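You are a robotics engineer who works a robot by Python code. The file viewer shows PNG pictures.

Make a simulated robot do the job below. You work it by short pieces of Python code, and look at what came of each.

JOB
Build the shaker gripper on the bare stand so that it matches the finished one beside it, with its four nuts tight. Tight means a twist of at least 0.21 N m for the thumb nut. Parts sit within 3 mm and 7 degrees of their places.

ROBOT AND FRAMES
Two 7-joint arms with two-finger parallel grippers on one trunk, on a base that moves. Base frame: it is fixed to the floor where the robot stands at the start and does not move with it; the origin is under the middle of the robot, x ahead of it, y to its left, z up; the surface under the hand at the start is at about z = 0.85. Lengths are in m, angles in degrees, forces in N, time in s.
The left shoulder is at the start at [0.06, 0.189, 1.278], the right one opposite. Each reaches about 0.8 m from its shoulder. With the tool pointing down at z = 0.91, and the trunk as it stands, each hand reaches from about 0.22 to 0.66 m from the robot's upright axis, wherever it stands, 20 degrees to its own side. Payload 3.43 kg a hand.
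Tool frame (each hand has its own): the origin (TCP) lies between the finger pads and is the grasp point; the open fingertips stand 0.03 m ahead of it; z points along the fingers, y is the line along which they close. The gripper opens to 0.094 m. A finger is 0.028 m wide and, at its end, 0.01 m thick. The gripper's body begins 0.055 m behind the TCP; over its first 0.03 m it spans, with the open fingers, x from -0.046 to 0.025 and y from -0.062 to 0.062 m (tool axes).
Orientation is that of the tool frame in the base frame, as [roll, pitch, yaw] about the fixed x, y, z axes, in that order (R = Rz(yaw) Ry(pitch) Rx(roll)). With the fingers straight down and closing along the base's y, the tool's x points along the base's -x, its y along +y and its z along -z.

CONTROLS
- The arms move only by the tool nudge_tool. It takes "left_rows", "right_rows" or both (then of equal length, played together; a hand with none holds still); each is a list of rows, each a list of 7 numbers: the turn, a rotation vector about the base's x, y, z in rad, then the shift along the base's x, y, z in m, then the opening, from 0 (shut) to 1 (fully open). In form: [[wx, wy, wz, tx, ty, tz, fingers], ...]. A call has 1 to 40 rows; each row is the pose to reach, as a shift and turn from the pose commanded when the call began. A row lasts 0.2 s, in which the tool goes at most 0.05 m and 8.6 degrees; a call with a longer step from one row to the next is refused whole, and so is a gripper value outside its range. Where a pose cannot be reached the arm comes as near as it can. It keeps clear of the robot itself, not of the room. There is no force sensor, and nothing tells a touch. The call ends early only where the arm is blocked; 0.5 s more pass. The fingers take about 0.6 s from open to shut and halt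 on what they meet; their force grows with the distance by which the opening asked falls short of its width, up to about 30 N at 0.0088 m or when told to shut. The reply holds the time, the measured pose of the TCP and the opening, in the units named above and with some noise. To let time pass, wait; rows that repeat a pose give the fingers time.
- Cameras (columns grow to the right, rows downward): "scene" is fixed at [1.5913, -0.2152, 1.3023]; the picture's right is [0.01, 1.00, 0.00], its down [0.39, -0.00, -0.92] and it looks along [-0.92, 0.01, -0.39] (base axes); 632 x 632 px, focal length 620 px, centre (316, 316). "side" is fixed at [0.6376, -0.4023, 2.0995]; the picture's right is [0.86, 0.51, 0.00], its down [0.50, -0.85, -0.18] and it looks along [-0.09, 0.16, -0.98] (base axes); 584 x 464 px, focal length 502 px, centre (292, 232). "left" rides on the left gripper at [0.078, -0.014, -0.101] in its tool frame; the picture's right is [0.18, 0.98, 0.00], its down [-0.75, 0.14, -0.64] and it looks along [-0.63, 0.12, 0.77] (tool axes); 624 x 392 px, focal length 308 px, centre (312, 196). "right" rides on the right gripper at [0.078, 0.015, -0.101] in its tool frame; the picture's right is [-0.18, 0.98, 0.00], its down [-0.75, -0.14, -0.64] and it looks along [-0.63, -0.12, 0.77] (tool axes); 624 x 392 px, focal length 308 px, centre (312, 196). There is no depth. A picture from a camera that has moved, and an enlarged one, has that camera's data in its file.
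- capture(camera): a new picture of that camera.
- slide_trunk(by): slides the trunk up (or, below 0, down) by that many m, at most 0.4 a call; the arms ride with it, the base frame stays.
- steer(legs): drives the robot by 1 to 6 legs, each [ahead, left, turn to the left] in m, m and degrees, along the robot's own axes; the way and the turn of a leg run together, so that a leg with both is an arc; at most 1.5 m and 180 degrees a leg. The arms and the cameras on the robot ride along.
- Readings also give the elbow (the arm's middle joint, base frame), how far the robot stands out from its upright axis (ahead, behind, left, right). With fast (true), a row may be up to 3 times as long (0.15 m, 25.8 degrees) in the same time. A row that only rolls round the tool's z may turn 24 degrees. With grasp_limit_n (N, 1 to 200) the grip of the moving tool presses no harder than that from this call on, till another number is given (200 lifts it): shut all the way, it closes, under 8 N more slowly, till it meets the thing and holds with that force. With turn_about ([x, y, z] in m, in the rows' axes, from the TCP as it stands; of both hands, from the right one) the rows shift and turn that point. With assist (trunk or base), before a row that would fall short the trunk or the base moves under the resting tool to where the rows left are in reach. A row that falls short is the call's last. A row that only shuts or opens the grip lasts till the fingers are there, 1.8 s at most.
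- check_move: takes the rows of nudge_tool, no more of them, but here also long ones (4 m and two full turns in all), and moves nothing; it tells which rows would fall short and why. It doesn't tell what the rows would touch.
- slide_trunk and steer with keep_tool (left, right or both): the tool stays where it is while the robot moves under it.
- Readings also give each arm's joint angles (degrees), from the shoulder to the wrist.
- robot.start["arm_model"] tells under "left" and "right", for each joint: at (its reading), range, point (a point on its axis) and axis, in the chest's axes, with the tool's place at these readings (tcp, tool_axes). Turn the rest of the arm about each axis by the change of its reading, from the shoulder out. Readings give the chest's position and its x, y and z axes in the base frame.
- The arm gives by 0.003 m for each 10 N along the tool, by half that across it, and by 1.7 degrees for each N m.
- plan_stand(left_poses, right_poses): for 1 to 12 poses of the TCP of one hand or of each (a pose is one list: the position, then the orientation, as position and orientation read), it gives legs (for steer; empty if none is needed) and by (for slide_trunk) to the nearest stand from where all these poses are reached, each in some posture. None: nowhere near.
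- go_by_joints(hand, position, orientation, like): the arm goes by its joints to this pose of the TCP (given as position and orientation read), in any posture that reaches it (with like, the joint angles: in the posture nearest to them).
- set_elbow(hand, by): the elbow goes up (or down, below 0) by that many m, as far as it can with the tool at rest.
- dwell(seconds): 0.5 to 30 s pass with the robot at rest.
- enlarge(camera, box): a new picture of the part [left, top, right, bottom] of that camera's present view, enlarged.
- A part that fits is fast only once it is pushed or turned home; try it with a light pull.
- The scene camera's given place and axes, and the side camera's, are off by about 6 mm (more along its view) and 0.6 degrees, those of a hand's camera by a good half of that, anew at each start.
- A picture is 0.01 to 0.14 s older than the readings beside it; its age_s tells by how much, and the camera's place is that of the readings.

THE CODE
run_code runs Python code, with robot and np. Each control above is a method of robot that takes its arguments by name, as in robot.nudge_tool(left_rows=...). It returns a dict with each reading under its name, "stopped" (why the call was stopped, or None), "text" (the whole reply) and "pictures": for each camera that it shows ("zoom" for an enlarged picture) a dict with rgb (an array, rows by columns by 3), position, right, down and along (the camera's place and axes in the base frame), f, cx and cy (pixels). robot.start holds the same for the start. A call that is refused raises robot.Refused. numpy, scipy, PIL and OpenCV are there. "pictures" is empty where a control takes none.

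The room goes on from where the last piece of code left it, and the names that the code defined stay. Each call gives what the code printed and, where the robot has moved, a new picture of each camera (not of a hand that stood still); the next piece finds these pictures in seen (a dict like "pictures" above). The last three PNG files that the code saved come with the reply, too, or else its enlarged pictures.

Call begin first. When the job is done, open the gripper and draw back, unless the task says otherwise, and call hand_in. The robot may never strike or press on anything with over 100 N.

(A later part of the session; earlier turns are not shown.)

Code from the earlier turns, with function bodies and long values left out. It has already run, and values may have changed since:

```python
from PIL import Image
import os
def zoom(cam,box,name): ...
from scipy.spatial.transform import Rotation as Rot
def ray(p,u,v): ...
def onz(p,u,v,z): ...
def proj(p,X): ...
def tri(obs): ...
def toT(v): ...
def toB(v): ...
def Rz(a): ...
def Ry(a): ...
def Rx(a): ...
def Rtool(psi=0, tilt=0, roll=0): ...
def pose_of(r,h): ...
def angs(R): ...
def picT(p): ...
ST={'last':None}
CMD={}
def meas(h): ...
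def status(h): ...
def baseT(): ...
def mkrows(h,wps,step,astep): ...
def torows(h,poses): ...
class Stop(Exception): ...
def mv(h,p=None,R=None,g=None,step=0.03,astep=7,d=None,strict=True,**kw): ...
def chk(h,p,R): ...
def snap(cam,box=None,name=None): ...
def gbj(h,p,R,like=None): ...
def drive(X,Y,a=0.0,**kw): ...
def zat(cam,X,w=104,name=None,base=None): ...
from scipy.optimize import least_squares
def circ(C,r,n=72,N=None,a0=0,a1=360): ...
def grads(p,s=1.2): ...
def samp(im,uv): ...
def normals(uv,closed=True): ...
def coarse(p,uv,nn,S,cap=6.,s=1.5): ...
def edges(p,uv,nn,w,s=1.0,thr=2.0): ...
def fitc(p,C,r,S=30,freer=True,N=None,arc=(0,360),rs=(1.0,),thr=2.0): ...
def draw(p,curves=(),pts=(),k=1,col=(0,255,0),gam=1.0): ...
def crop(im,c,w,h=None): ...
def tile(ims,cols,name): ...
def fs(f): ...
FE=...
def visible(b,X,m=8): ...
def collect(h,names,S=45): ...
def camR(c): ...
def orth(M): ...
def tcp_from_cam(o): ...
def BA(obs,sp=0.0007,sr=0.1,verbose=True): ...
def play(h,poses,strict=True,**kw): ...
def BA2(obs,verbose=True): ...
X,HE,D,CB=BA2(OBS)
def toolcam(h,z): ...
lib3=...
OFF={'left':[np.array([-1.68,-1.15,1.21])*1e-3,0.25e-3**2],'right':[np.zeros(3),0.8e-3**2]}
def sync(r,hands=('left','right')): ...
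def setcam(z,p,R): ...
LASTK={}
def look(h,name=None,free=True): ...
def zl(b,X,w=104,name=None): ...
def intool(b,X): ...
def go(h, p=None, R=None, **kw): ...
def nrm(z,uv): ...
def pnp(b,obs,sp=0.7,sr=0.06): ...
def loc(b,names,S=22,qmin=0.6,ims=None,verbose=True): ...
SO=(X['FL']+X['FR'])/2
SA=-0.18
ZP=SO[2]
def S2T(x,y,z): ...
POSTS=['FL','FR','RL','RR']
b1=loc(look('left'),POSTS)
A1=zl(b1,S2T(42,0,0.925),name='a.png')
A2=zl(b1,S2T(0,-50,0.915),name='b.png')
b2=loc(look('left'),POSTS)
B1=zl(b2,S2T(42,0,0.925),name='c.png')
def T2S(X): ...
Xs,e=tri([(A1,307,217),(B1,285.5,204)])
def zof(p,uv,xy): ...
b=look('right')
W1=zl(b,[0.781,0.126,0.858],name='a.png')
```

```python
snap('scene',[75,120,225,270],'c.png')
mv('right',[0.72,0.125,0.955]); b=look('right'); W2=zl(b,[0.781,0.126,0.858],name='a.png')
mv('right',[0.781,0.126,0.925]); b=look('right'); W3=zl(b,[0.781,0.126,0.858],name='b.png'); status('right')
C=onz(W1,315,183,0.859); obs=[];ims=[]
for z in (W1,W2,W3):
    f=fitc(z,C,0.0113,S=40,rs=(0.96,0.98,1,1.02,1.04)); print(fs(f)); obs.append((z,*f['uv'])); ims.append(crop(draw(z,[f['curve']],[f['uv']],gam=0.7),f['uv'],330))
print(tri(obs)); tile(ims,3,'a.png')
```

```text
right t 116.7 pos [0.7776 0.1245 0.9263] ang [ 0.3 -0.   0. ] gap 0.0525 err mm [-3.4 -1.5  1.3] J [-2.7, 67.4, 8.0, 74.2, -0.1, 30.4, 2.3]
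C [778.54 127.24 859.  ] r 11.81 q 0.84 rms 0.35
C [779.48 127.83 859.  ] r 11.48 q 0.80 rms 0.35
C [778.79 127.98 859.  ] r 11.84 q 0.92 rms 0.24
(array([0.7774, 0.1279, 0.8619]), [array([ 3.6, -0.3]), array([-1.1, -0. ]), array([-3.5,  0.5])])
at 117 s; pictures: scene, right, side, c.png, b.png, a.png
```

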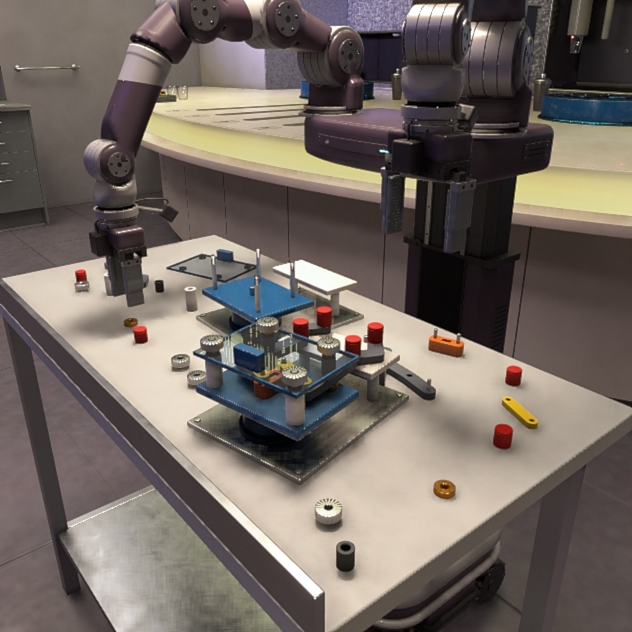

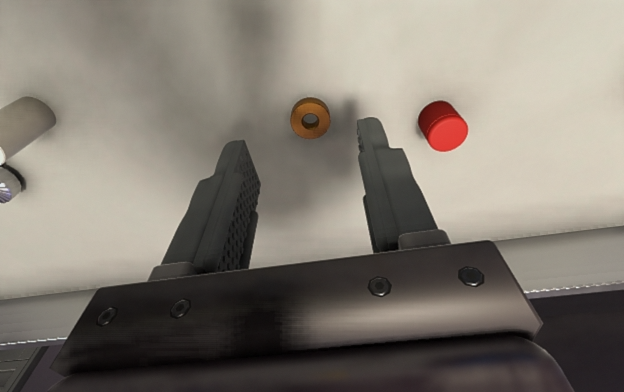

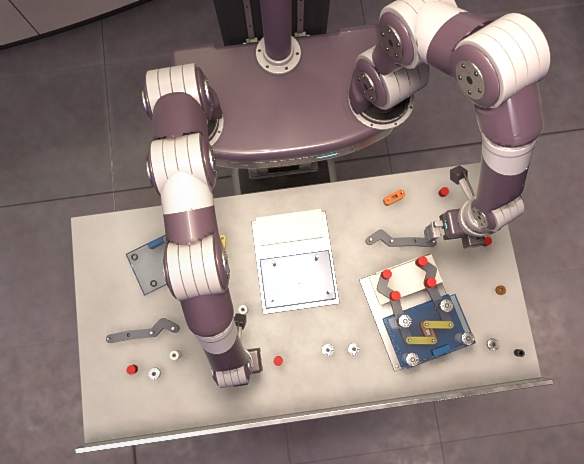

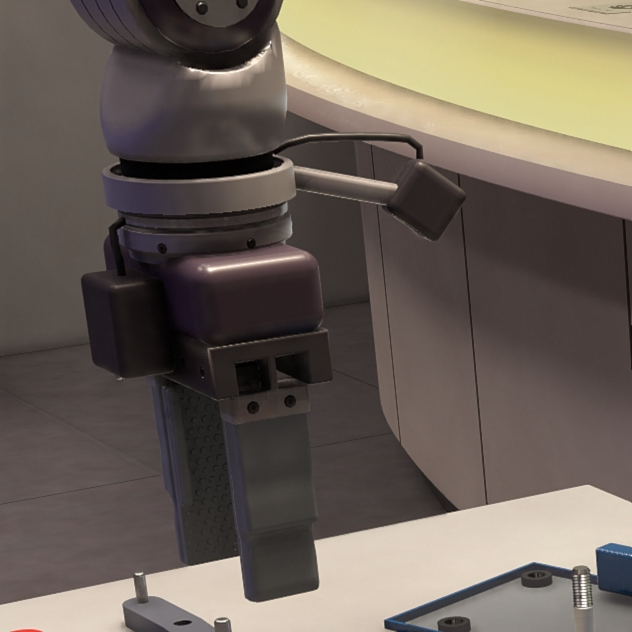

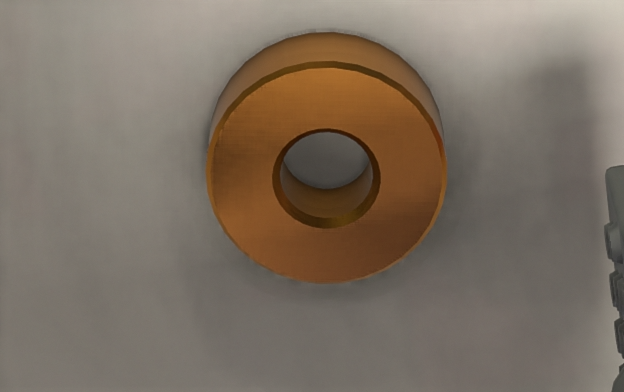

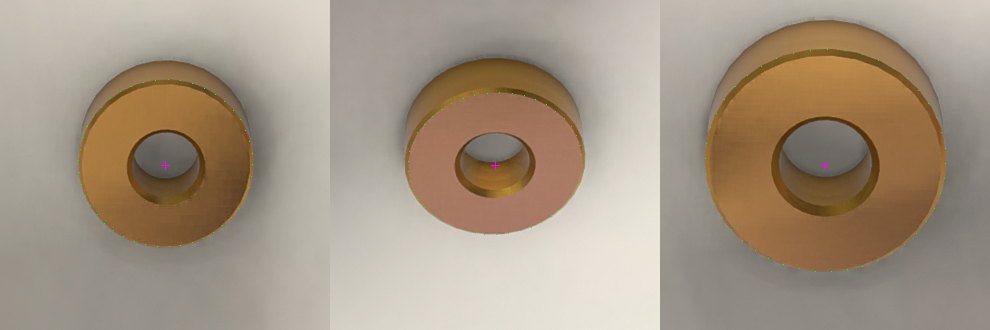

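```python
obs=[];ims=[]
for z,uv in ((W1,(315,183)),(W2,None),(W3,(326,177))):
    C=onz(z,*uv,0.859) if uv else np.array([0.77948,0.12783,0.859])
    f=fitc(z,C,0.0053,S=4,rs=(0.98,1,1.02)); print(fs(f)); obs.append((z,*f['uv'])); ims.append(crop(draw(z,[f['curve']],[f['uv']],k=2,gam=0.7),f['uv']*2,330))
    for zz in (0.852,0.853):
        g=fitc(z,np.r_[f['C'][:2],zz],0.0119,S=0,arc=(110,250),freer=False); print('   bottom',zz,np.round((g['C']-f['C'])*1000,2),g['q'])
print(tri(obs)); tile(ims,3,'a.png')
print(zof(W3,(327,32),f['C'][:2]-[0.0119,0]))
```

```text
C [778.81 127.23 859.  ] r 5.33 q 1.00 rms 0.21
   bottom 0.852 [-0.17  0.02 -7.  ] 1.0
   bottom 0.853 [-0.52  0.08 -6.  ] 1.0
C [779.42 127.83 859.  ] r 5.33 q 1.00 rms 0.21
   bottom 0.852 [-0.26  0.02 -7.  ] 1.0
   bottom 0.853 [-0.49 -0.22 -6.  ] 0.3888888888888889
C [779.04 127.93 859.  ] r 5.34 q 1.00 rms 0.15
   bottom 0.852 [-0.18  0.03 -7.  ] 0.9777777777777777
   bottom 0.853 [-0.54  0.12 -6.  ] 0.3333333333333333
(array([0.7781, 0.1278, 0.8608]), [array([ 3.4, -0.2]), array([-1.2,  0.1]), array([-3. ,  0.1])])
[0.7676 0.1302 0.851 ]
at 117 s; pictures: a.png
```

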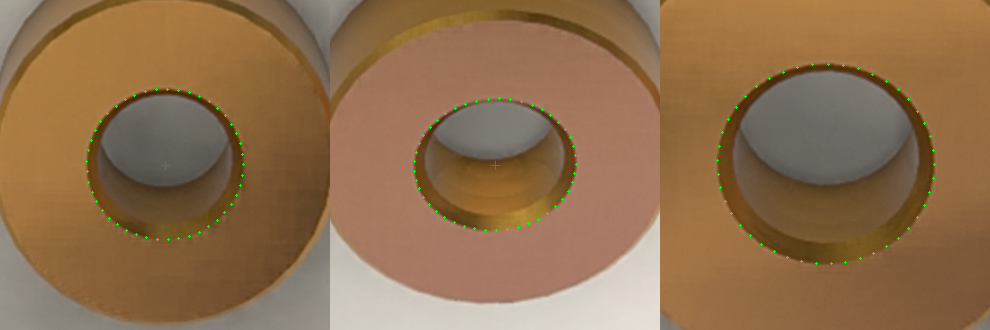

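```python
ZT=0.851
def measure(h,C,r,S=30,name=None,b=None,free=True,**kw):
    b=b or look(h,free=free); z=zl(b,C); f=fitc(z,C,r,S=S,**kw); f['b']=b; f['z']=z; f['tool']=intool(b,f['C'])
    f['im']=crop(draw(z,[f['curve']],[f['uv']],gam=0.7),f['uv'],392)
    # depth from the known radius
    f['Cr']=b['position']+(f['C']-b['position'])*r/f['r']; f['toolr']=intool(b,f['Cr'])
    print('meas',fs(f),'tool',np.round(f['tool']*1000,2),'by radius',np.round(f['toolr']*1000,2))
    if name: Image.fromarray(f['im']).save(name)
    return f
def grip(h,g,limit=None):
    kw={} if limit is None else dict(grasp_limit_n=limit)
    r=mv(h,g=g,**kw); r=mv(h,g=g); print('gap',r[h+'_finger_gap']); return r[h+'_finger_gap']
C=np.array([0.7791,0.1278,0.859])
go('right',[C[0],C[1],0.895],g=0.42,step=0.015)
f=measure('right',C,0.00533)
e=f['C']-f['b']['tcp']
mv('right',d=[e[0],e[1],0.883-f['b']['tcp'][2]],step=0.005)
f=measure('right',C,0.00533,name='a.png'); status('right')
snap('scene',[85,275,190,380],'b.png')
```

```text
meas C [780.87 129.66 859.  ] r 5.33 q 0.00 rms 9.00 tool [-1.93  2.49 36.17] by radius [-1.93  2.49 36.17]
meas C [778.66 127.98 859.  ] r 5.33 q 0.00 rms 9.00 tool [ 2.88 -1.53 24.05] by radius [ 2.88 -1.53 24.05]
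right t 118.9 pos [0.7822 0.129  0.8833] ang [ 0.2 -0.1 -0.1] gap 0.0394 err mm [-1.7 -1.4  1.2] J [-3.2, 75.4, 7.5, 67.2, -0.1, 29.9, 2.9]
at 119 s; pictures: scene, right, side, a.png, b.png
```

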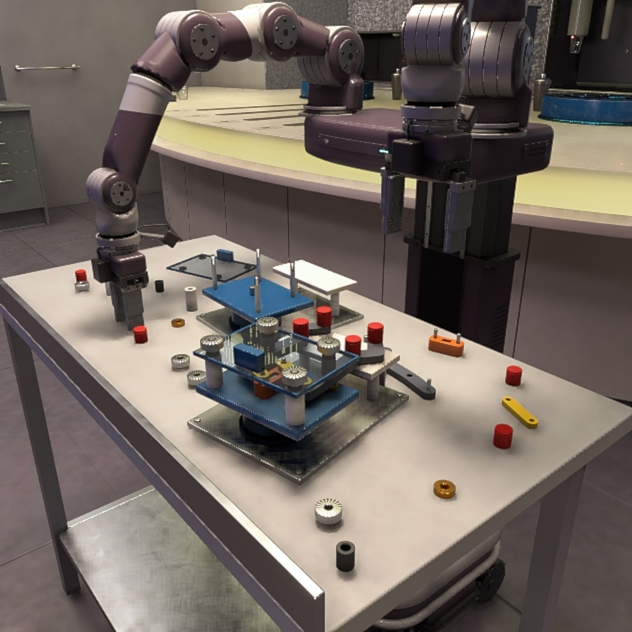

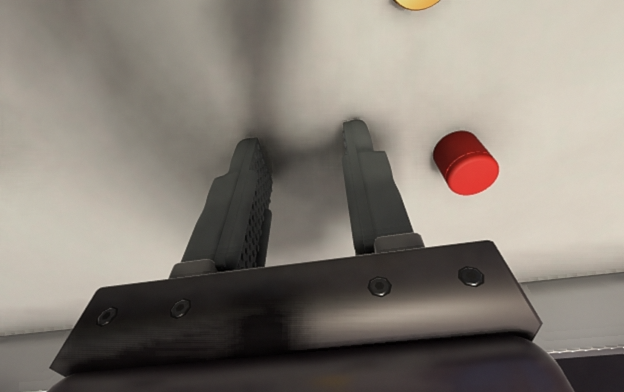

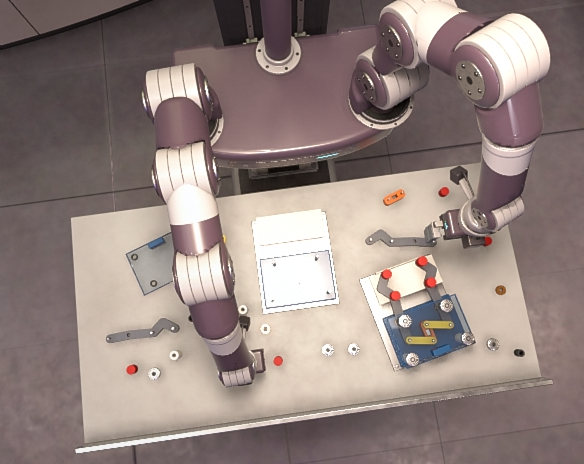

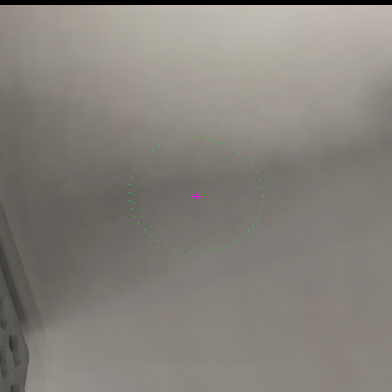

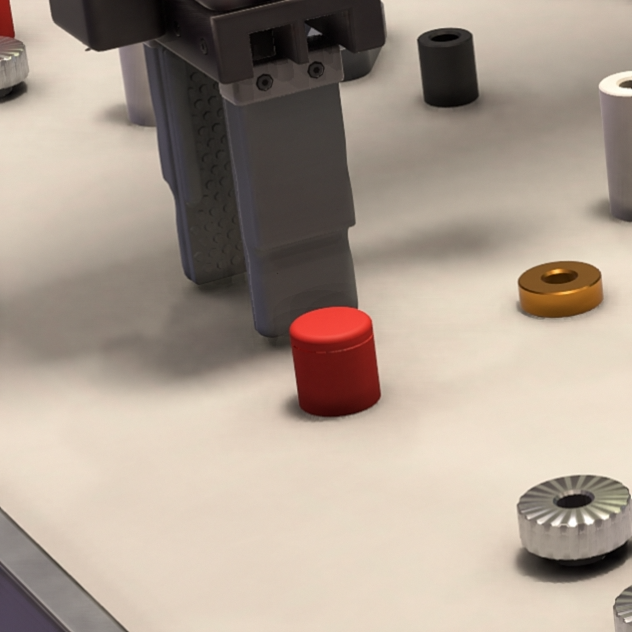

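```python
mv('right',d=[0,0,0.05],step=0.02)
fl=sorted(os.listdir('.'),key=os.path.getmtime); print(fl[-22:])
print(OFF)
```

```text
['now.json', 'printed.txt', 'lib.py', 'lib2.py', 'lib3.py', 'c.png', 'a.png', 'b.png', '.new', '.shown', '.mark', 'pics', '.link']
{'left': [array([0., 0., 0.]), 8.1e-07], 'right': [array([-0.0027, -0.0007,  0.0009]), 9.984616153436567e-08]}
at 120 s; pictures: scene, right, side
```

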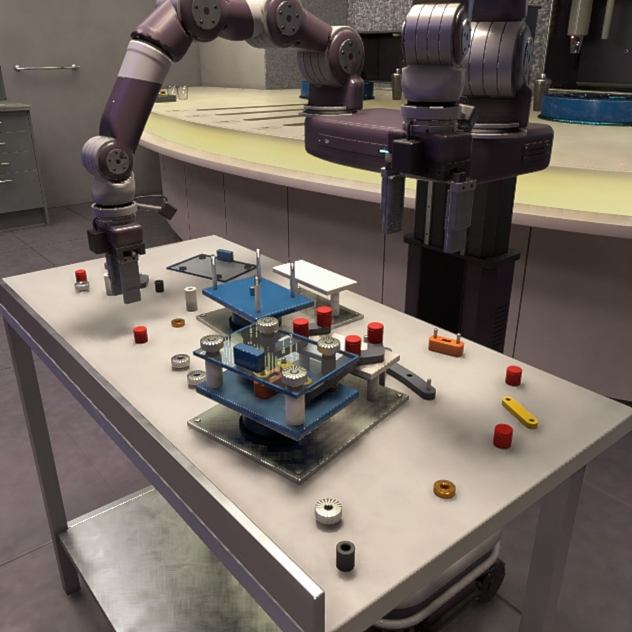

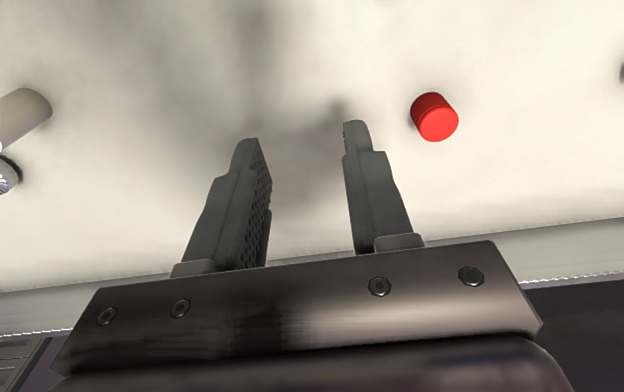

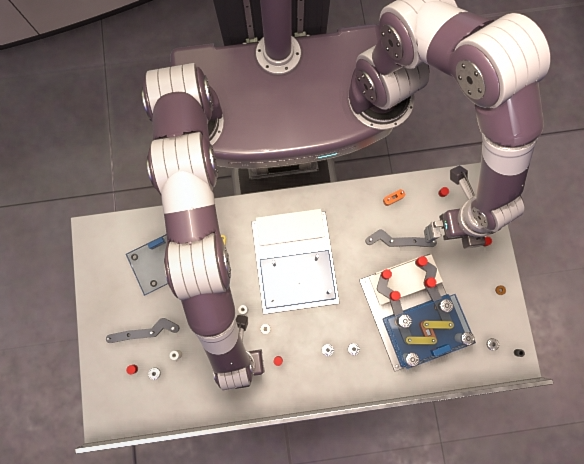

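```python
fl=sorted([x for x in os.listdir('pics') if x.endswith('.png')],key=lambda x:os.path.getmtime('pics/'+x)); print(fl[-14:])
rs=[x for x in fl if 'right' in x][-5:]; print(rs)
tile([np.array(Image.open('pics/'+x).convert('RGB')) for x in rs[:4]],2,'a.png')
s=snap('side'); print(onz(s,265,329,0.859), onz(s,246,358,0.859))
```

```text
['166_right.png', '124_zoom.png', '178_zoom.png', '354_side.png', '035_scene.png', '231_zoom.png', '305_zoom.png', '246_left.png', '134_right.png', '268_left.png', '000_side.png', '149_zoom.png', '045_right.png', '123_zoom.png']
['120_right.png', '072_right.png', '166_right.png', '134_right.png', '045_right.png']
[0.7105 0.1827 0.859 ] [0.7719 0.1287 0.859 ]
at 120 s; pictures: a.png
```

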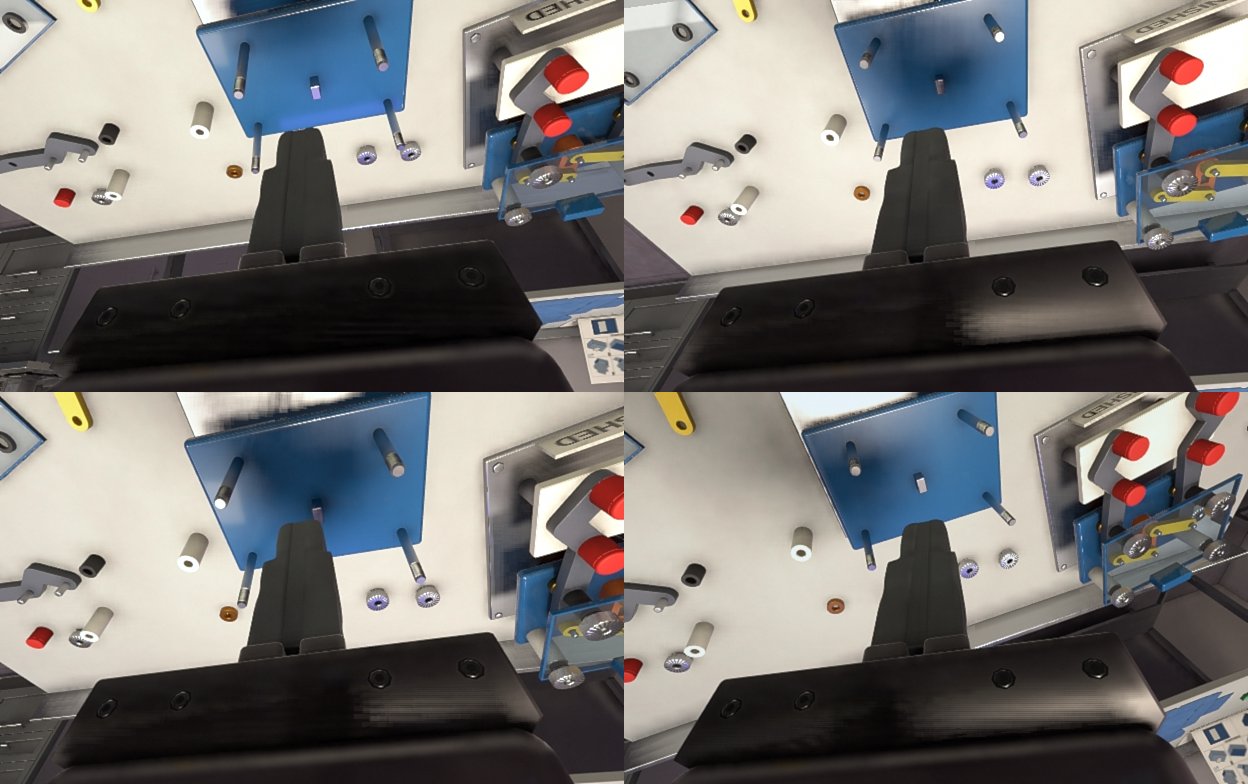

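```python
fl=sorted(x for x in os.listdir('pics') if x.endswith('.png')); print(fl[-20:])
rs=[x for x in fl if 'right' in x][-5:]; print(rs)
tile([np.array(Image.open('pics/'+x).convert('RGB')) for x in rs[:4]],2,'a.png')
```

```text
['344_right.png', '345_zoom.png', '346_left.png', '346_right.png', '346_scene.png', '346_side.png', '348_right.png', '349_zoom.png', '351_right.png', '352_zoom.png', '353_zoom.png', '354_left.png', '354_right.png', '354_scene.png', '354_side.png', '356_left.png', '356_right.png', '356_scene.png', '356_side.png', '357_side.png']
['346_right.png', '348_right.png', '351_right.png', '354_right.png', '356_right.png']
at 120 s; pictures: a.png
```

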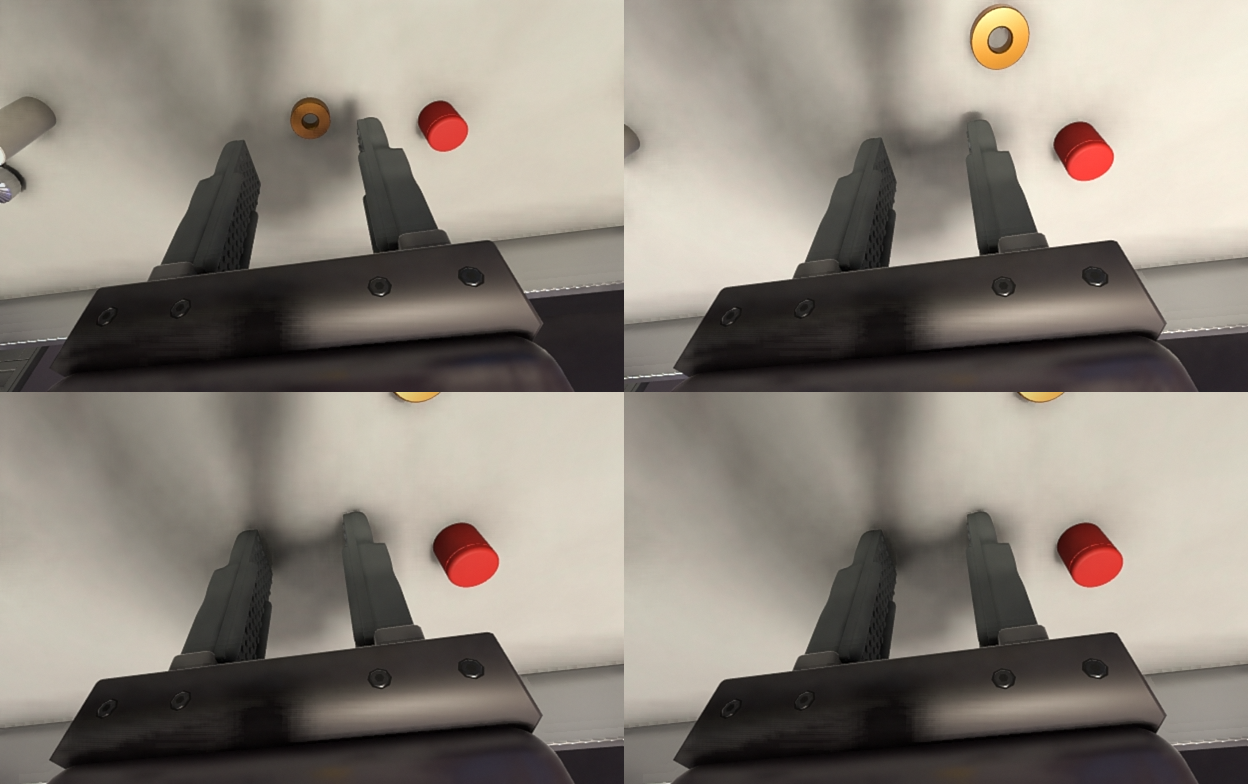

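```python
OBJ={} # name: (list of xy, radius, top z)
def seg(a,b,n=12): return [np.array(a[:2])+(np.array(b[:2])-np.array(a[:2]))*t for t in np.linspace(0,1,n)]
def rect(f,x0,x1,y0,y1,n=14): return [f(x,y,0)[:2] for x in np.linspace(x0,x1,n) for y in np.linspace(y0,y1,n)]
for n in POSTS: OBJ[n]=([FE[n][0][:2]],0.004,ZP)
OBJ['plate']=(rect(S2T,-16,98,-82,82),0.002,0.910)
OBJ['shelf']=(rect(S2T,-120,-50,-82,82),0.002,0.918)
OBJ['baseplate']=(rect(S2T,-120,115,-92,92),0.002,0.858)
sdn=snap('side')
def sp(u,v,z): return onz(sdn,u,v,z)[:2]+[0.007,-0.0005]
for n,(u,v,z,r) in dict(red1=(444,191,.873,.011),red2=(486,241,.873,.011),red3=(278,361,.873,.011),red4=(131,369,.873,.011),wash1=(500,290,.859,.012),wash2=(265,329,.859,.012),nut1=(493,344,.867,.014),nut2=(354,349,.867,.014),nut3=(328,350,.867,.014),nut4=(154,373,.867,.014),blk1=(519,352,.873,.009),blk2=(193,318,.873,.009),wh1=(243,310,.893,.01),wh2=(174,355,.893,.01)).items():
    OBJ[n]=([sp(u,v,z)],r,z); print(n,OBJ[n][0][0])
OBJ['jaw1']=(seg(sp(370,240,.863),sp(434,242,.863))+[sp(381,233,.863)],0.011,0.88)
OBJ['jaw2']=(seg(sp(109,339,.863),sp(174,328,.863))+[sp(164,322,.863)],0.011,0.88)
OBJ['crank']=(seg(sp(388,200,.868),sp(401,194,.868),4),0.011,0.885)
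OBJ['link1']=(seg(sp(223,238,.859),sp(221,260,.859),5),0.007,0.859)
OBJ['link2']=(seg(sp(460,212,.859),sp(480,217,.859),5),0.007,0.859)
def quad(P,n=10): return [ (P[0]*(1-s)+P[1]*s)*(1-t)+(P[3]*(1-s)+P[2]*s)*t for s in np.linspace(0,1,n) for t in np.linspace(0,1,n)]
OBJ['fin_top']=(quad([sp(388,319,.96),sp(455,294,.96),sp(475,343,.96),sp(407,369,.96)]),0.004,0.98)
OBJ['fin_shelf']=(quad([sp(381,270,.93),sp(430,252,.93),sp(455,294,.93),sp(388,319,.93)]),0.004,0.953)
OBJ['fin_base']=(quad([sp(360,280,.858),sp(430,254,.858),sp(462,345,.858),sp(394,371,.858)]),0.004,0.89)
OBJ['cover']=(quad([sp(126,255,.856),sp(185,226,.856),sp(204,266,.856),sp(144,295,.856)]),0.003,0.86)
OBJ['lip']=(seg([0.92,-0.27],[0.92,0.82],120),0.008,0.92)
def clear(h,p,psi,gap,skip=(),n=3,mz=0.004):
    cy=HE[h][0][1]; g=gap/2
    boxes=[('tip+',-.015,.015,g,g+.011,.03),('tip-',-.015,.015,-g-.011,-g,.03),('fin+',-.016,.016,g,g+.018,.012),('fin-',-.016,.016,-g-.018,-g,.012),('body',-.046,.025,-.062,.062,-.055),('cam',.058,.105,cy-.02,cy+.02,-.092)]
    R=Rtool(psi); out=[]
    for k,(P,r,top) in OBJ.items():
        if k in skip: continue
        q=(np.array(P)-np.asarray(p)[:2])@R[:2,:2]
        for nm,x0,x1,y0,y1,zb in boxes:
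            if top+mz<p[2]-zb: continue
            d=np.hypot(np.maximum(np.maximum(x0-q[:,0],q[:,0]-x1),0),np.maximum(np.maximum(y0-q[:,1],q[:,1]-y1),0)).min()-r
            out.append((round(d*1000,1),k,nm))
    return sorted(out)[:n]
P=np.r_[OBJ['wash2'][0][0],0.883]
for psi in (-20,0,10,20,30,45,90,120,150): print(psi,clear('right',P,psi,0.04,['wash2']))
mv('right',d=[0,0,0.06]); go('right',[P[0],P[1],0.99],Rtool(22))
f=measure('right',np.r_[P[:2],0.859],0.00533,S=70,name='a.png')
```

```text
red1 [0.4415 0.674 ]
red2 [0.5816 0.7521]
red3 [0.7957 0.2038]
red4 [ 0.7655 -0.1426]
wash1 [0.7045 0.7664]
wash2 [0.7175 0.1822]
nut1 [0.8285 0.7189]
nut2 [0.7937 0.3873]
nut3 [0.7874 0.3254]
nut4 [ 0.7825 -0.0912]
blk1 [0.8548 0.7739]
blk2 [0.6677 0.0147]
wh1 [0.6664 0.138 ]
wh2 [ 0.7471 -0.0342]
-20 [(np.float64(-4.0), 'RR', 'cam'), (np.float64(16.4), 'baseplate', 'tip-'), (np.float64(17.0), 'wh1', 'fin-')]
0 [(np.float64(-4.0), 'RR', 'cam'), (np.float64(14.9), 'baseplate', 'tip+'), (np.float64(25.0), 'baseplate', 'tip-')]
10 [(np.float64(-4.0), 'RR', 'cam'), (np.float64(9.9), 'baseplate', 'tip+'), (np.float64(24.6), 'plate', 'fin+')]
20 [(np.float64(7.0), 'baseplate', 'tip+'), (np.float64(7.2), 'RR', 'cam'), (np.float64(19.7), 'plate', 'fin+')]
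30 [(np.float64(3.1), 'baseplate', 'tip+'), (np.float64(13.7), 'RR', 'body'), (np.float64(14.1), 'plate', 'fin+')]
45 [(np.float64(-0.4), 'RR', 'body'), (np.float64(0.3), 'baseplate', 'tip+'), (np.float64(9.7), 'plate', 'fin+')]
90 [(np.float64(-1.1), 'RR', 'body'), (np.float64(-1.0), 'baseplate', 'tip+'), (np.float64(9.0), 'plate', 'fin+')]
120 [(np.float64(-0.1), 'baseplate', 'tip+'), (np.float64(6.0), 'RR', 'body'), (np.float64(16.1), 'plate', 'fin+')]
150 [(np.float64(12.1), 'baseplate', 'tip+'), (np.float64(16.6), 'wh1', 'fin+'), (np.float64(19.8), 'RR', 'body')]
meas C [715.05 182.46 859.  ] r 5.34 q 1.00 rms 0.19 tool [  2.39   2.61 131.13] by radius [  2.55   2.64 130.66]
at 122 s; pictures: scene, right, side, a.png
```

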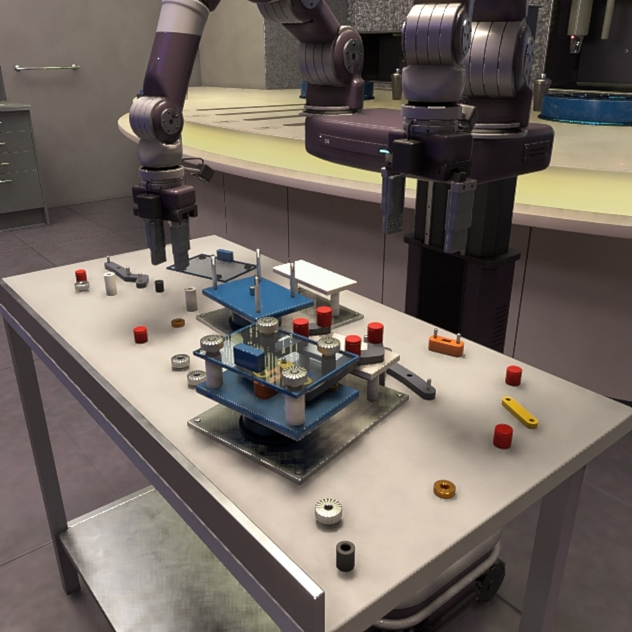

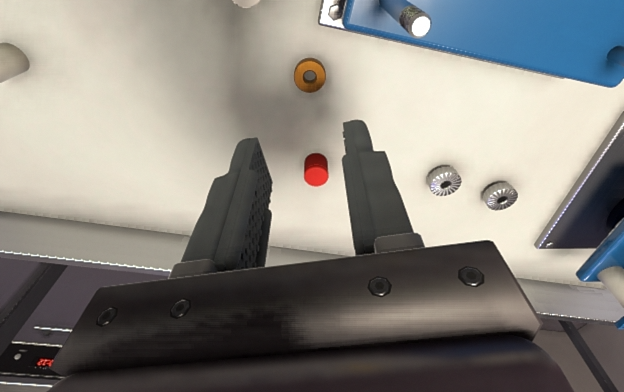

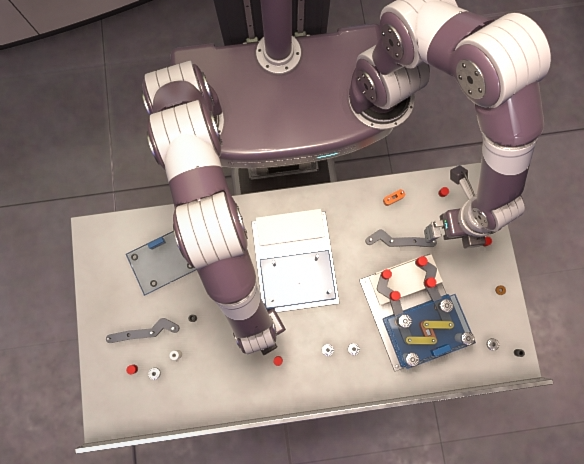

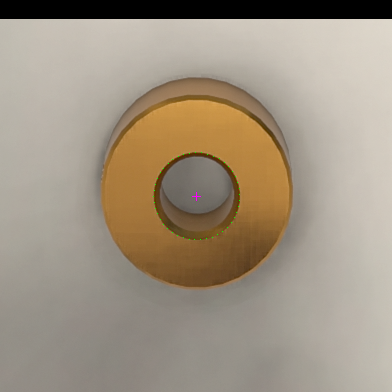

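```python
b=f['b']; cn=T2S(onz(b,319,27,0.858)); print('baseplate corner',cn,'plate corner',T2S(onz(b,343,27,0.9095)))
OBJ['baseplate']=(rect(S2T,-120,cn[0],cn[1],-cn[1]),0.001,0.858)
C=f['C']; OBJ['wash2']=([C[:2]],0.012,0.859)
_cl=clear
def clear(*a,**k): return [(float(x),y,z) for x,y,z in _cl(*a,**k)]
for psi in (15,20,25,30,160,170): print(psi,clear('right',np.r_[C[:2],0.883],psi,0.036,['wash2']))
class Lost(Exception): pass
def approach(h,C,r,zs,R=None,off=(0,0),S=40,qmin=0.6,step=0.012,**kw):
    # go down through the TCP heights zs, keeping the mark under the TCP (+off)
    for i,z in enumerate(zs):
        if i==0: go(h,[C[0]+off[0],C[1]+off[1],z],R,step=max(step,0.02))
        else:
            t=f['b']['tcp']; mv(h,d=[C[0]+off[0]-t[0],C[1]+off[1]-t[1],z-CMD[h][0][2]-OFF[h][0][2]],step=step if i<len(zs)-1 else 0.005)
        f=measure(h,C,r,S=S,**kw)
        if f['q']<qmin: Image.fromarray(f['im']).save('a.png'); raise Lost('mark not found')
        C=f['C']
    Image.fromarray(f['im']).save('a.png')
    return f
f=approach('right',C,0.00533,[0.93,0.90],Rtool(24))
snap('scene',[125,180,295,350],'b.png')
```

```text
baseplate corner [110.6034 -92.8362 858.    ] plate corner [ 98.3497 -83.3516 909.5   ]
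15 [(1.9, 'RR', 'cam'), (11.6, 'baseplate', 'tip+'), (20.3, 'plate', 'fin+')]
20 [(7.8, 'RR', 'cam'), (10.7, 'baseplate', 'tip+'), (17.8, 'plate', 'fin+')]
25 [(8.7, 'baseplate', 'tip+'), (13.7, 'RR', 'cam'), (14.9, 'plate', 'fin+')]
30 [(6.3, 'baseplate', 'tip+'), (11.7, 'RR', 'body'), (12.6, 'plate', 'fin+')]
160 [(16.7, 'wh1', 'fin+'), (17.0, 'baseplate', 'tip+'), (17.9, 'RR', 'body')]
170 [(16.2, 'RR', 'body'), (19.1, 'wh1', 'fin+'), (21.0, 'baseplate', 'tip+')]
meas C [714.68 182.7  859.  ] r 5.35 q 1.00 rms 0.24 tool [ 0.15  0.87 71.09] by radius [ 0.42  0.93 70.5 ]
meas C [714.88 182.09 859.  ] r 5.34 q 0.97 rms 0.26 tool [-0.16 -0.51 40.8 ] by radius [ 0.04 -0.46 40.43]
at 125 s; pictures: scene, right, side, a.png, b.png
```

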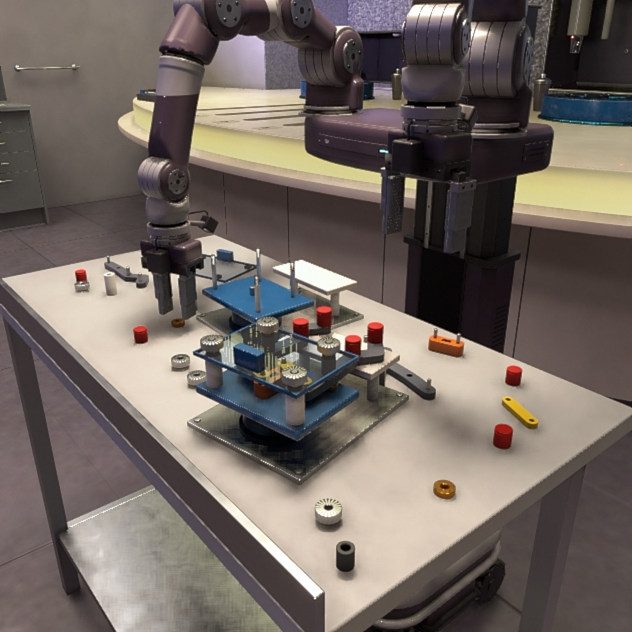

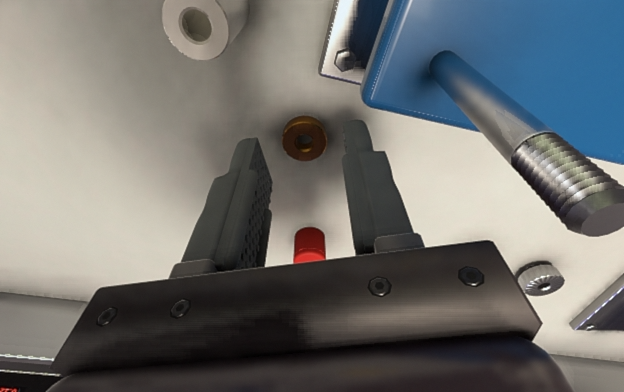

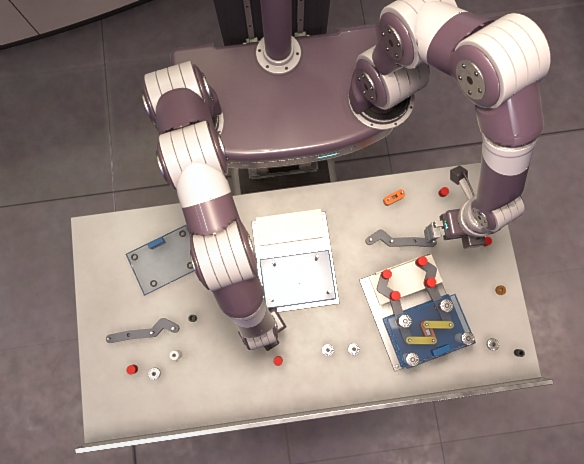

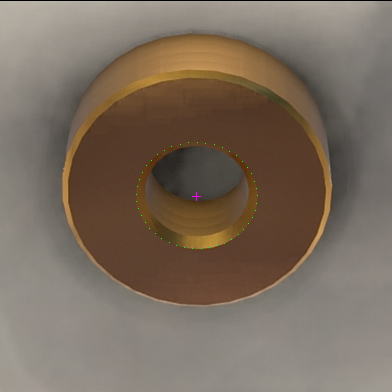

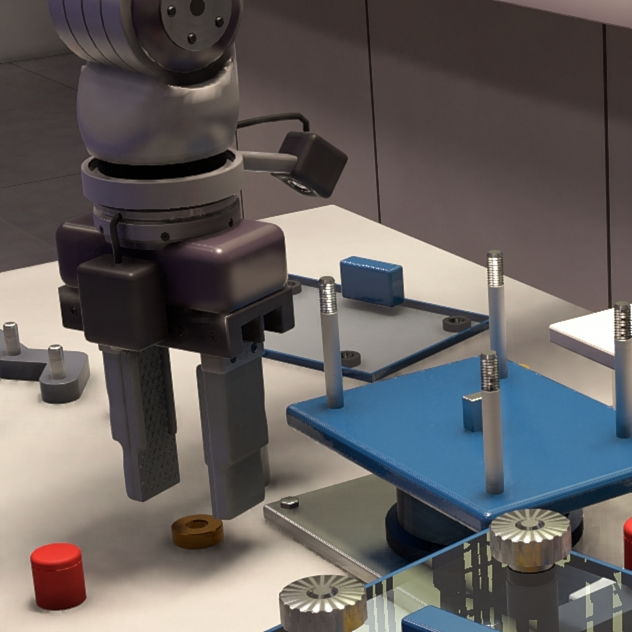

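```python
mv('right',d=[0,-0.0003,-0.017],step=0.005)
f=measure('right',f['C'],0.00533); assert f['q']>0.6
grip('right',0.0,limit=15)
f=measure('right',f['C'],0.00533,free=False)
mv('right',d=[0,0,0.02],step=0.007); mv('right',d=[0,0,0.13],step=0.025)
def held(h,t,r,S=30,**kw):
    b=look(h); f=measure(h,b['tcp']+b['Rt']@t,r,S=S,b=b,N=-b['Rt'][:,2],**kw); return f
f=held('right',f['tool'],0.00533,name='a.png'); status('right')
```

```text
meas C [714.7  181.89 859.  ] r 5.35 q 0.99 rms 0.27 tool [ 0.66 -0.64 23.86] by radius [ 0.97 -0.57 23.37]
gap 0.0225
meas C [714.82 182.77 859.  ] r 5.35 q 0.97 rms 0.30 tool [ 0.33  0.19 24.03] by radius [ 0.64  0.26 23.54]
meas C [ 714.76  182.81 1008.67] r 5.34 q 0.90 rms 0.27 tool [ 0.33  0.19 24.03] by radius [ 0.53  0.24 23.72]
right t 130.4 pos [0.7164 0.1837 1.0323] ang [23.8 -0.1  0.2] gap 0.0225 err mm [-0.6 -0.2  0.3] J [-10.8, 42.3, 13.8, 94.4, 0.3, 29.5, -13.5]
at 130 s; pictures: scene, right, side, a.png
```

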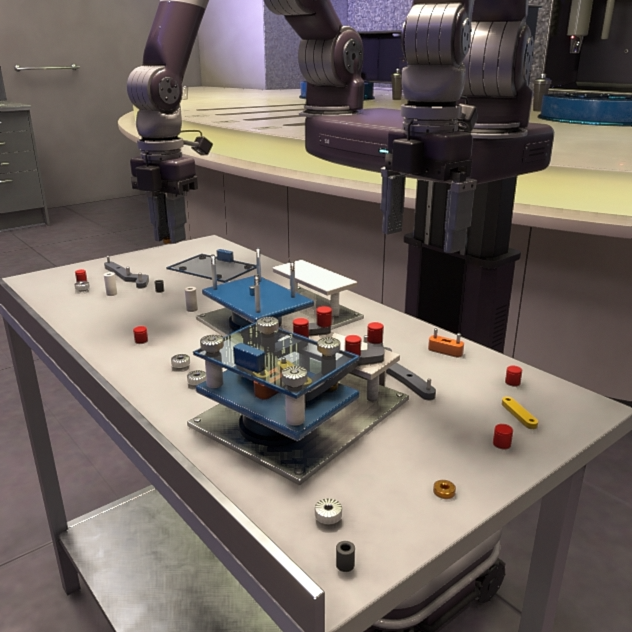

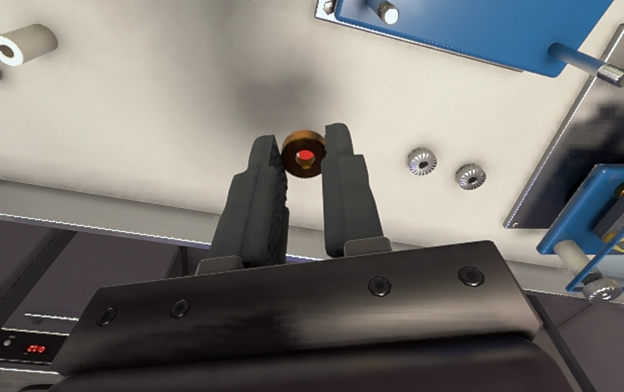

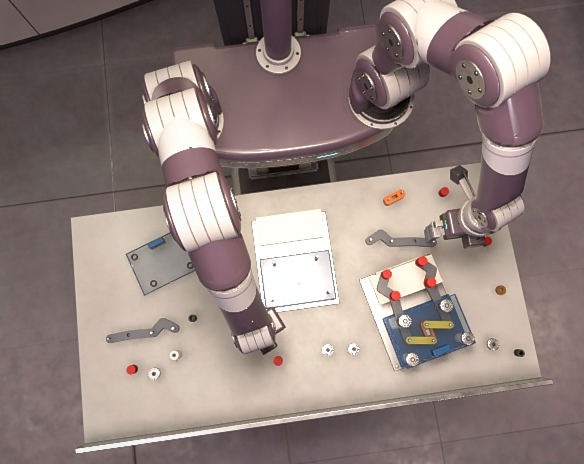

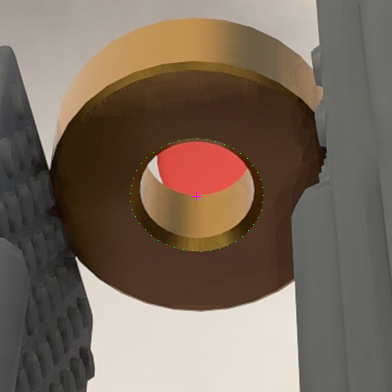

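```python
def align(h,tb,target,names,tol=0.0003,n=5,S=25,name='a.png',gain=1.0,qmin=0.6):
    # tb: point in tool frame; target: where it should be (T frame)
    for i in range(n):
        ims=[]; b=loc(look(h),names,S=S,ims=ims,qmin=qmin)
        assert b['used']
        e=np.asarray(target)-(b['tcp']+b['Rt']@tb); print('  err',np.round(e*1000,2),'ang',np.round(angs(b['Rt']),2))
        if (np.hypot(*e[:2])<tol and abs(e[2])<0.0012) or i==n-1: break
        mv(h,d=e*[gain,gain,1 if abs(e[2])>0.0006 else 0],step=0.006)
    if name and ims: tile(ims,len(ims),name)
    return b,e
tb=f['toolr']+[0,0,0.008]
tgt=FE['FR'][0]
go('right',tgt+[0,0,0.025+tb[2]],Rtool(0))
b,e=align('right',tb,tgt+[0,0,0.025],POSTS+['wh1'])
zl(b,tgt,name='b.png')
```

```text
loc ['FL', 'FR', 'RL', 'RR'] d [-0.34 -0.21  0.91 -0.01 -0.03 -0.02] maxres 0.14 true-cmd [-2.23 -1.45  2.66]
  err [ 0.72  0.09 -1.82] ang [-0.04 -0.02 -0.17]
loc ['FL', 'FR', 'RL', 'RR'] d [-0.4   0.56  0.39  0.04  0.01 -0.03] maxres 0.06 true-cmd [-1.93 -0.97  1.95]
  err [-0.28 -0.5   0.71] ang [ 0.02 -0.06 -0.15]
loc ['FL', 'FR', 'RL', 'RR'] d [ 0.17  0.16 -0.02  0.04 -0.03 -0.05] maxres 0.12 true-cmd [-1.97 -1.22  1.28]
  err [0.05 0.24 0.66] ang [ 0.07 -0.08 -0.14]
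at 133 s; pictures: scene, right, side, a.png, b.png
```

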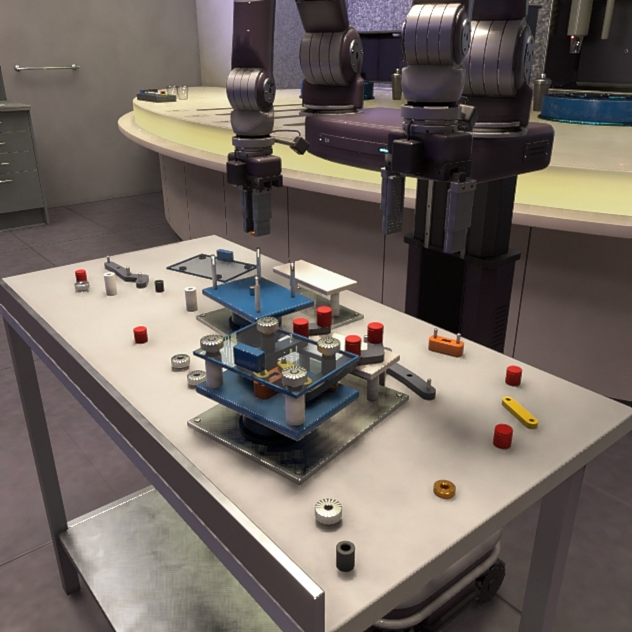

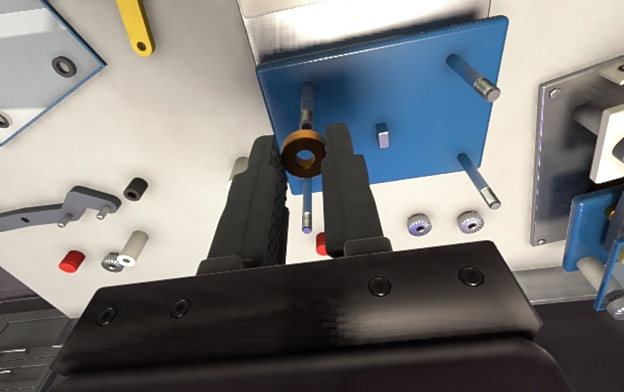

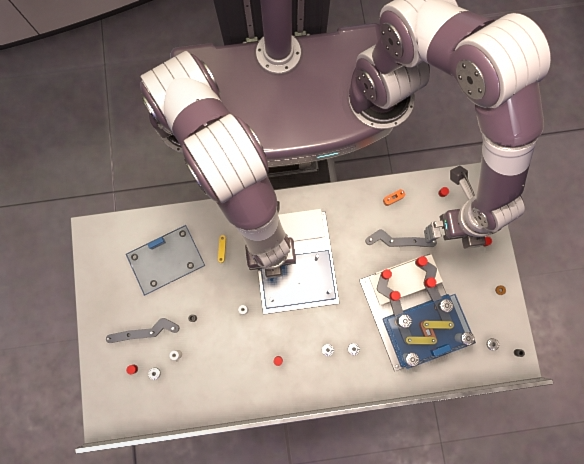

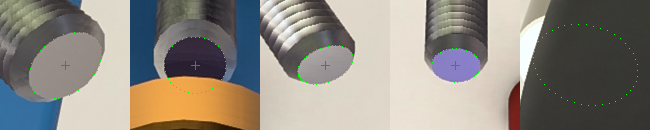

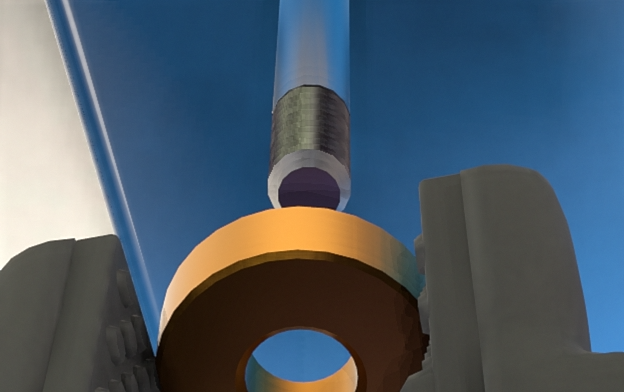

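```python
mv('right',d=[0,0,-0.0215],step=0.007)
b,e=align('right',tb,tgt+[0,0,0.0025],['FL','RL','RR'])
mv('right',d=[0,0,-0.0125],step=0.002)
b=loc(look('right',free=False),['FL','RL','RR'],S=40)
print('bottom rel post',(b['tcp']+b['Rt']@tb-tgt)*1000)
f2=measure('right',b['tcp']+b['Rt']@f['tool'],0.00533,b=b,name='b.png')
```

```text
loc ['FL'] d [-0.84  0.55 -0.14  0.    0.    0.01] maxres 0.01 true-cmd [-3.29 -0.53  0.97]
  err [ 1.39 -0.43 -0.02] ang [ 0.1  -0.1  -0.17]
loc ['FL'] d [-1.13  0.58 -0.23 -0.    0.    0.01] maxres 0.02 true-cmd [-3.36 -0.9   0.54]
  err [0.1  0.38 0.41] ang [ 0.09 -0.16 -0.18]
loc ['FL'] d [-1.02  0.53 -0.21 -0.    0.    0.01] maxres 0.02 true-cmd [-3.29 -1.13  0.58]
  err [-0.11  0.23  0.36] ang [ 0.09 -0.09 -0.18]
loc ['FL'] d [-0.09 -0.24 -0.22 -0.    0.    0.  ] maxres 0.0 true-cmd [-3.31 -0.99  1.64]
bottom rel post [ 0.0823 -0.1292 -9.3045]
meas C [570.93 225.42 971.75] r 5.34 q 0.83 rms 0.28 tool [ 0.32  0.2  24.03] by radius [ 0.41  0.21 23.9 ]
at 137 s; pictures: scene, right, side, a.png, b.png
```

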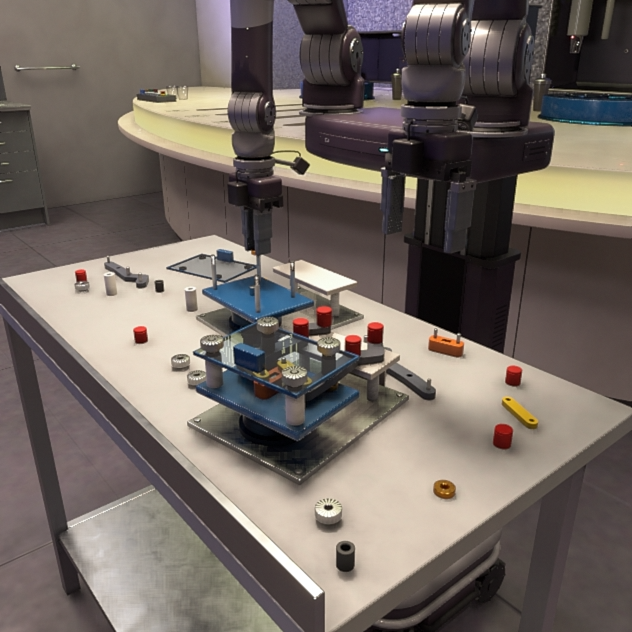

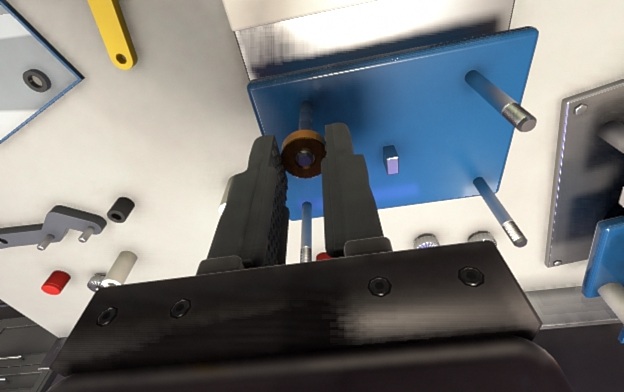

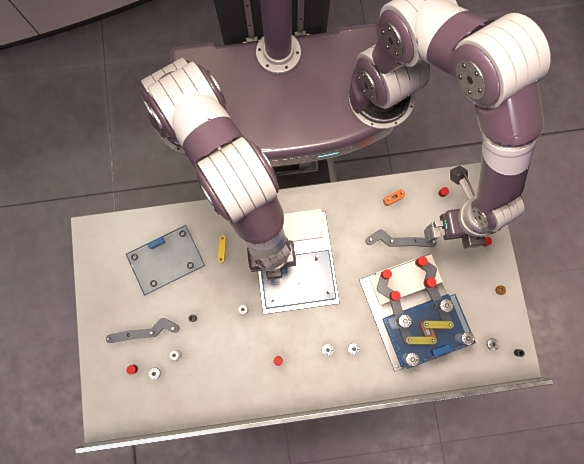

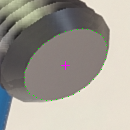

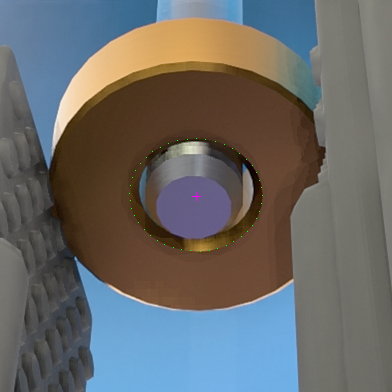

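```python
ZPL=0.9095
mv('right',d=[0,0,-0.025],step=0.005)
b=loc(look('right',free=False),['FL','FR'],S=40); pb=b['tcp']+b['Rt']@tb; print((pb-tgt)*1000)
mv('right',d=[0,0,ZPL+0.002-pb[2]],step=0.005); status('right')
f2=measure('right',b['tcp']*0+look('right',free=False)['tcp']+b['Rt']@f['tool'],0.00533,free=False,name='a.png')
mv('right',d=[0,0,-0.002],step=0.001); status('right')
f2=measure('right',f2['C']-[0,0,0.002],0.00533,free=False,name='b.png')
grip('right',0.36)
mv('right',d=[0,0,0.09],step=0.012)
b=loc(look('right'),POSTS)
f3=measure('right',np.r_[tgt[:2],0.9175],0.0114,b=b,S=6,name='c.png')
OBJ.pop('wash2')
```

```text
loc ['FL', 'FR'] d [-0.11  0.65 -0.13  0.   -0.   -0.  ] maxres 0.01 true-cmd [-3.4  -0.55  0.73]
[ -0.0476   0.3501 -35.2132]
right t 139.8 pos [0.5723 0.2242 0.9422] ang [-0.  -0.2 -0.1] gap 0.0227 err mm [-2.3 -2.1 -0.3] J [-24.2, 42.5, 28.9, 110.0, 1.1, -1.4, 22.8]
meas C [572.19 225.15 918.53] r 5.39 q 0.64 rms 0.34 tool [ 0.1   0.08 24.03] by radius [ 0.97  0.28 22.67]
right t 140.3 pos [0.5723 0.2243 0.9422] ang [-0.  -0.1 -0.1] gap 0.0226 err mm [-2.3 -2.1  1.7] J [-24.2, 42.6, 28.7, 110.1, 1.9, -1.3, 22.0]
meas C [573.55 224.92 916.53] r 5.47 q 0.69 rms 0.33 tool [-1.21 -0.21 26.06] by radius [ 0.84  0.26 22.85]
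gap 0.0338
loc ['FL', 'FR', 'RL', 'RR'] d [-0.77  0.23  0.53  0.05  0.01  0.04] maxres 0.14 true-cmd [-3.25 -0.7   1.42]
meas C [571.55 225.51 917.5 ] r 11.52 q 0.77 rms 0.31 tool [ -0.49   0.15 114.41] by radius [  0.36   0.35 112.13]
at 144 s; pictures: scene, right, side, a.png, b.png, c.png
```

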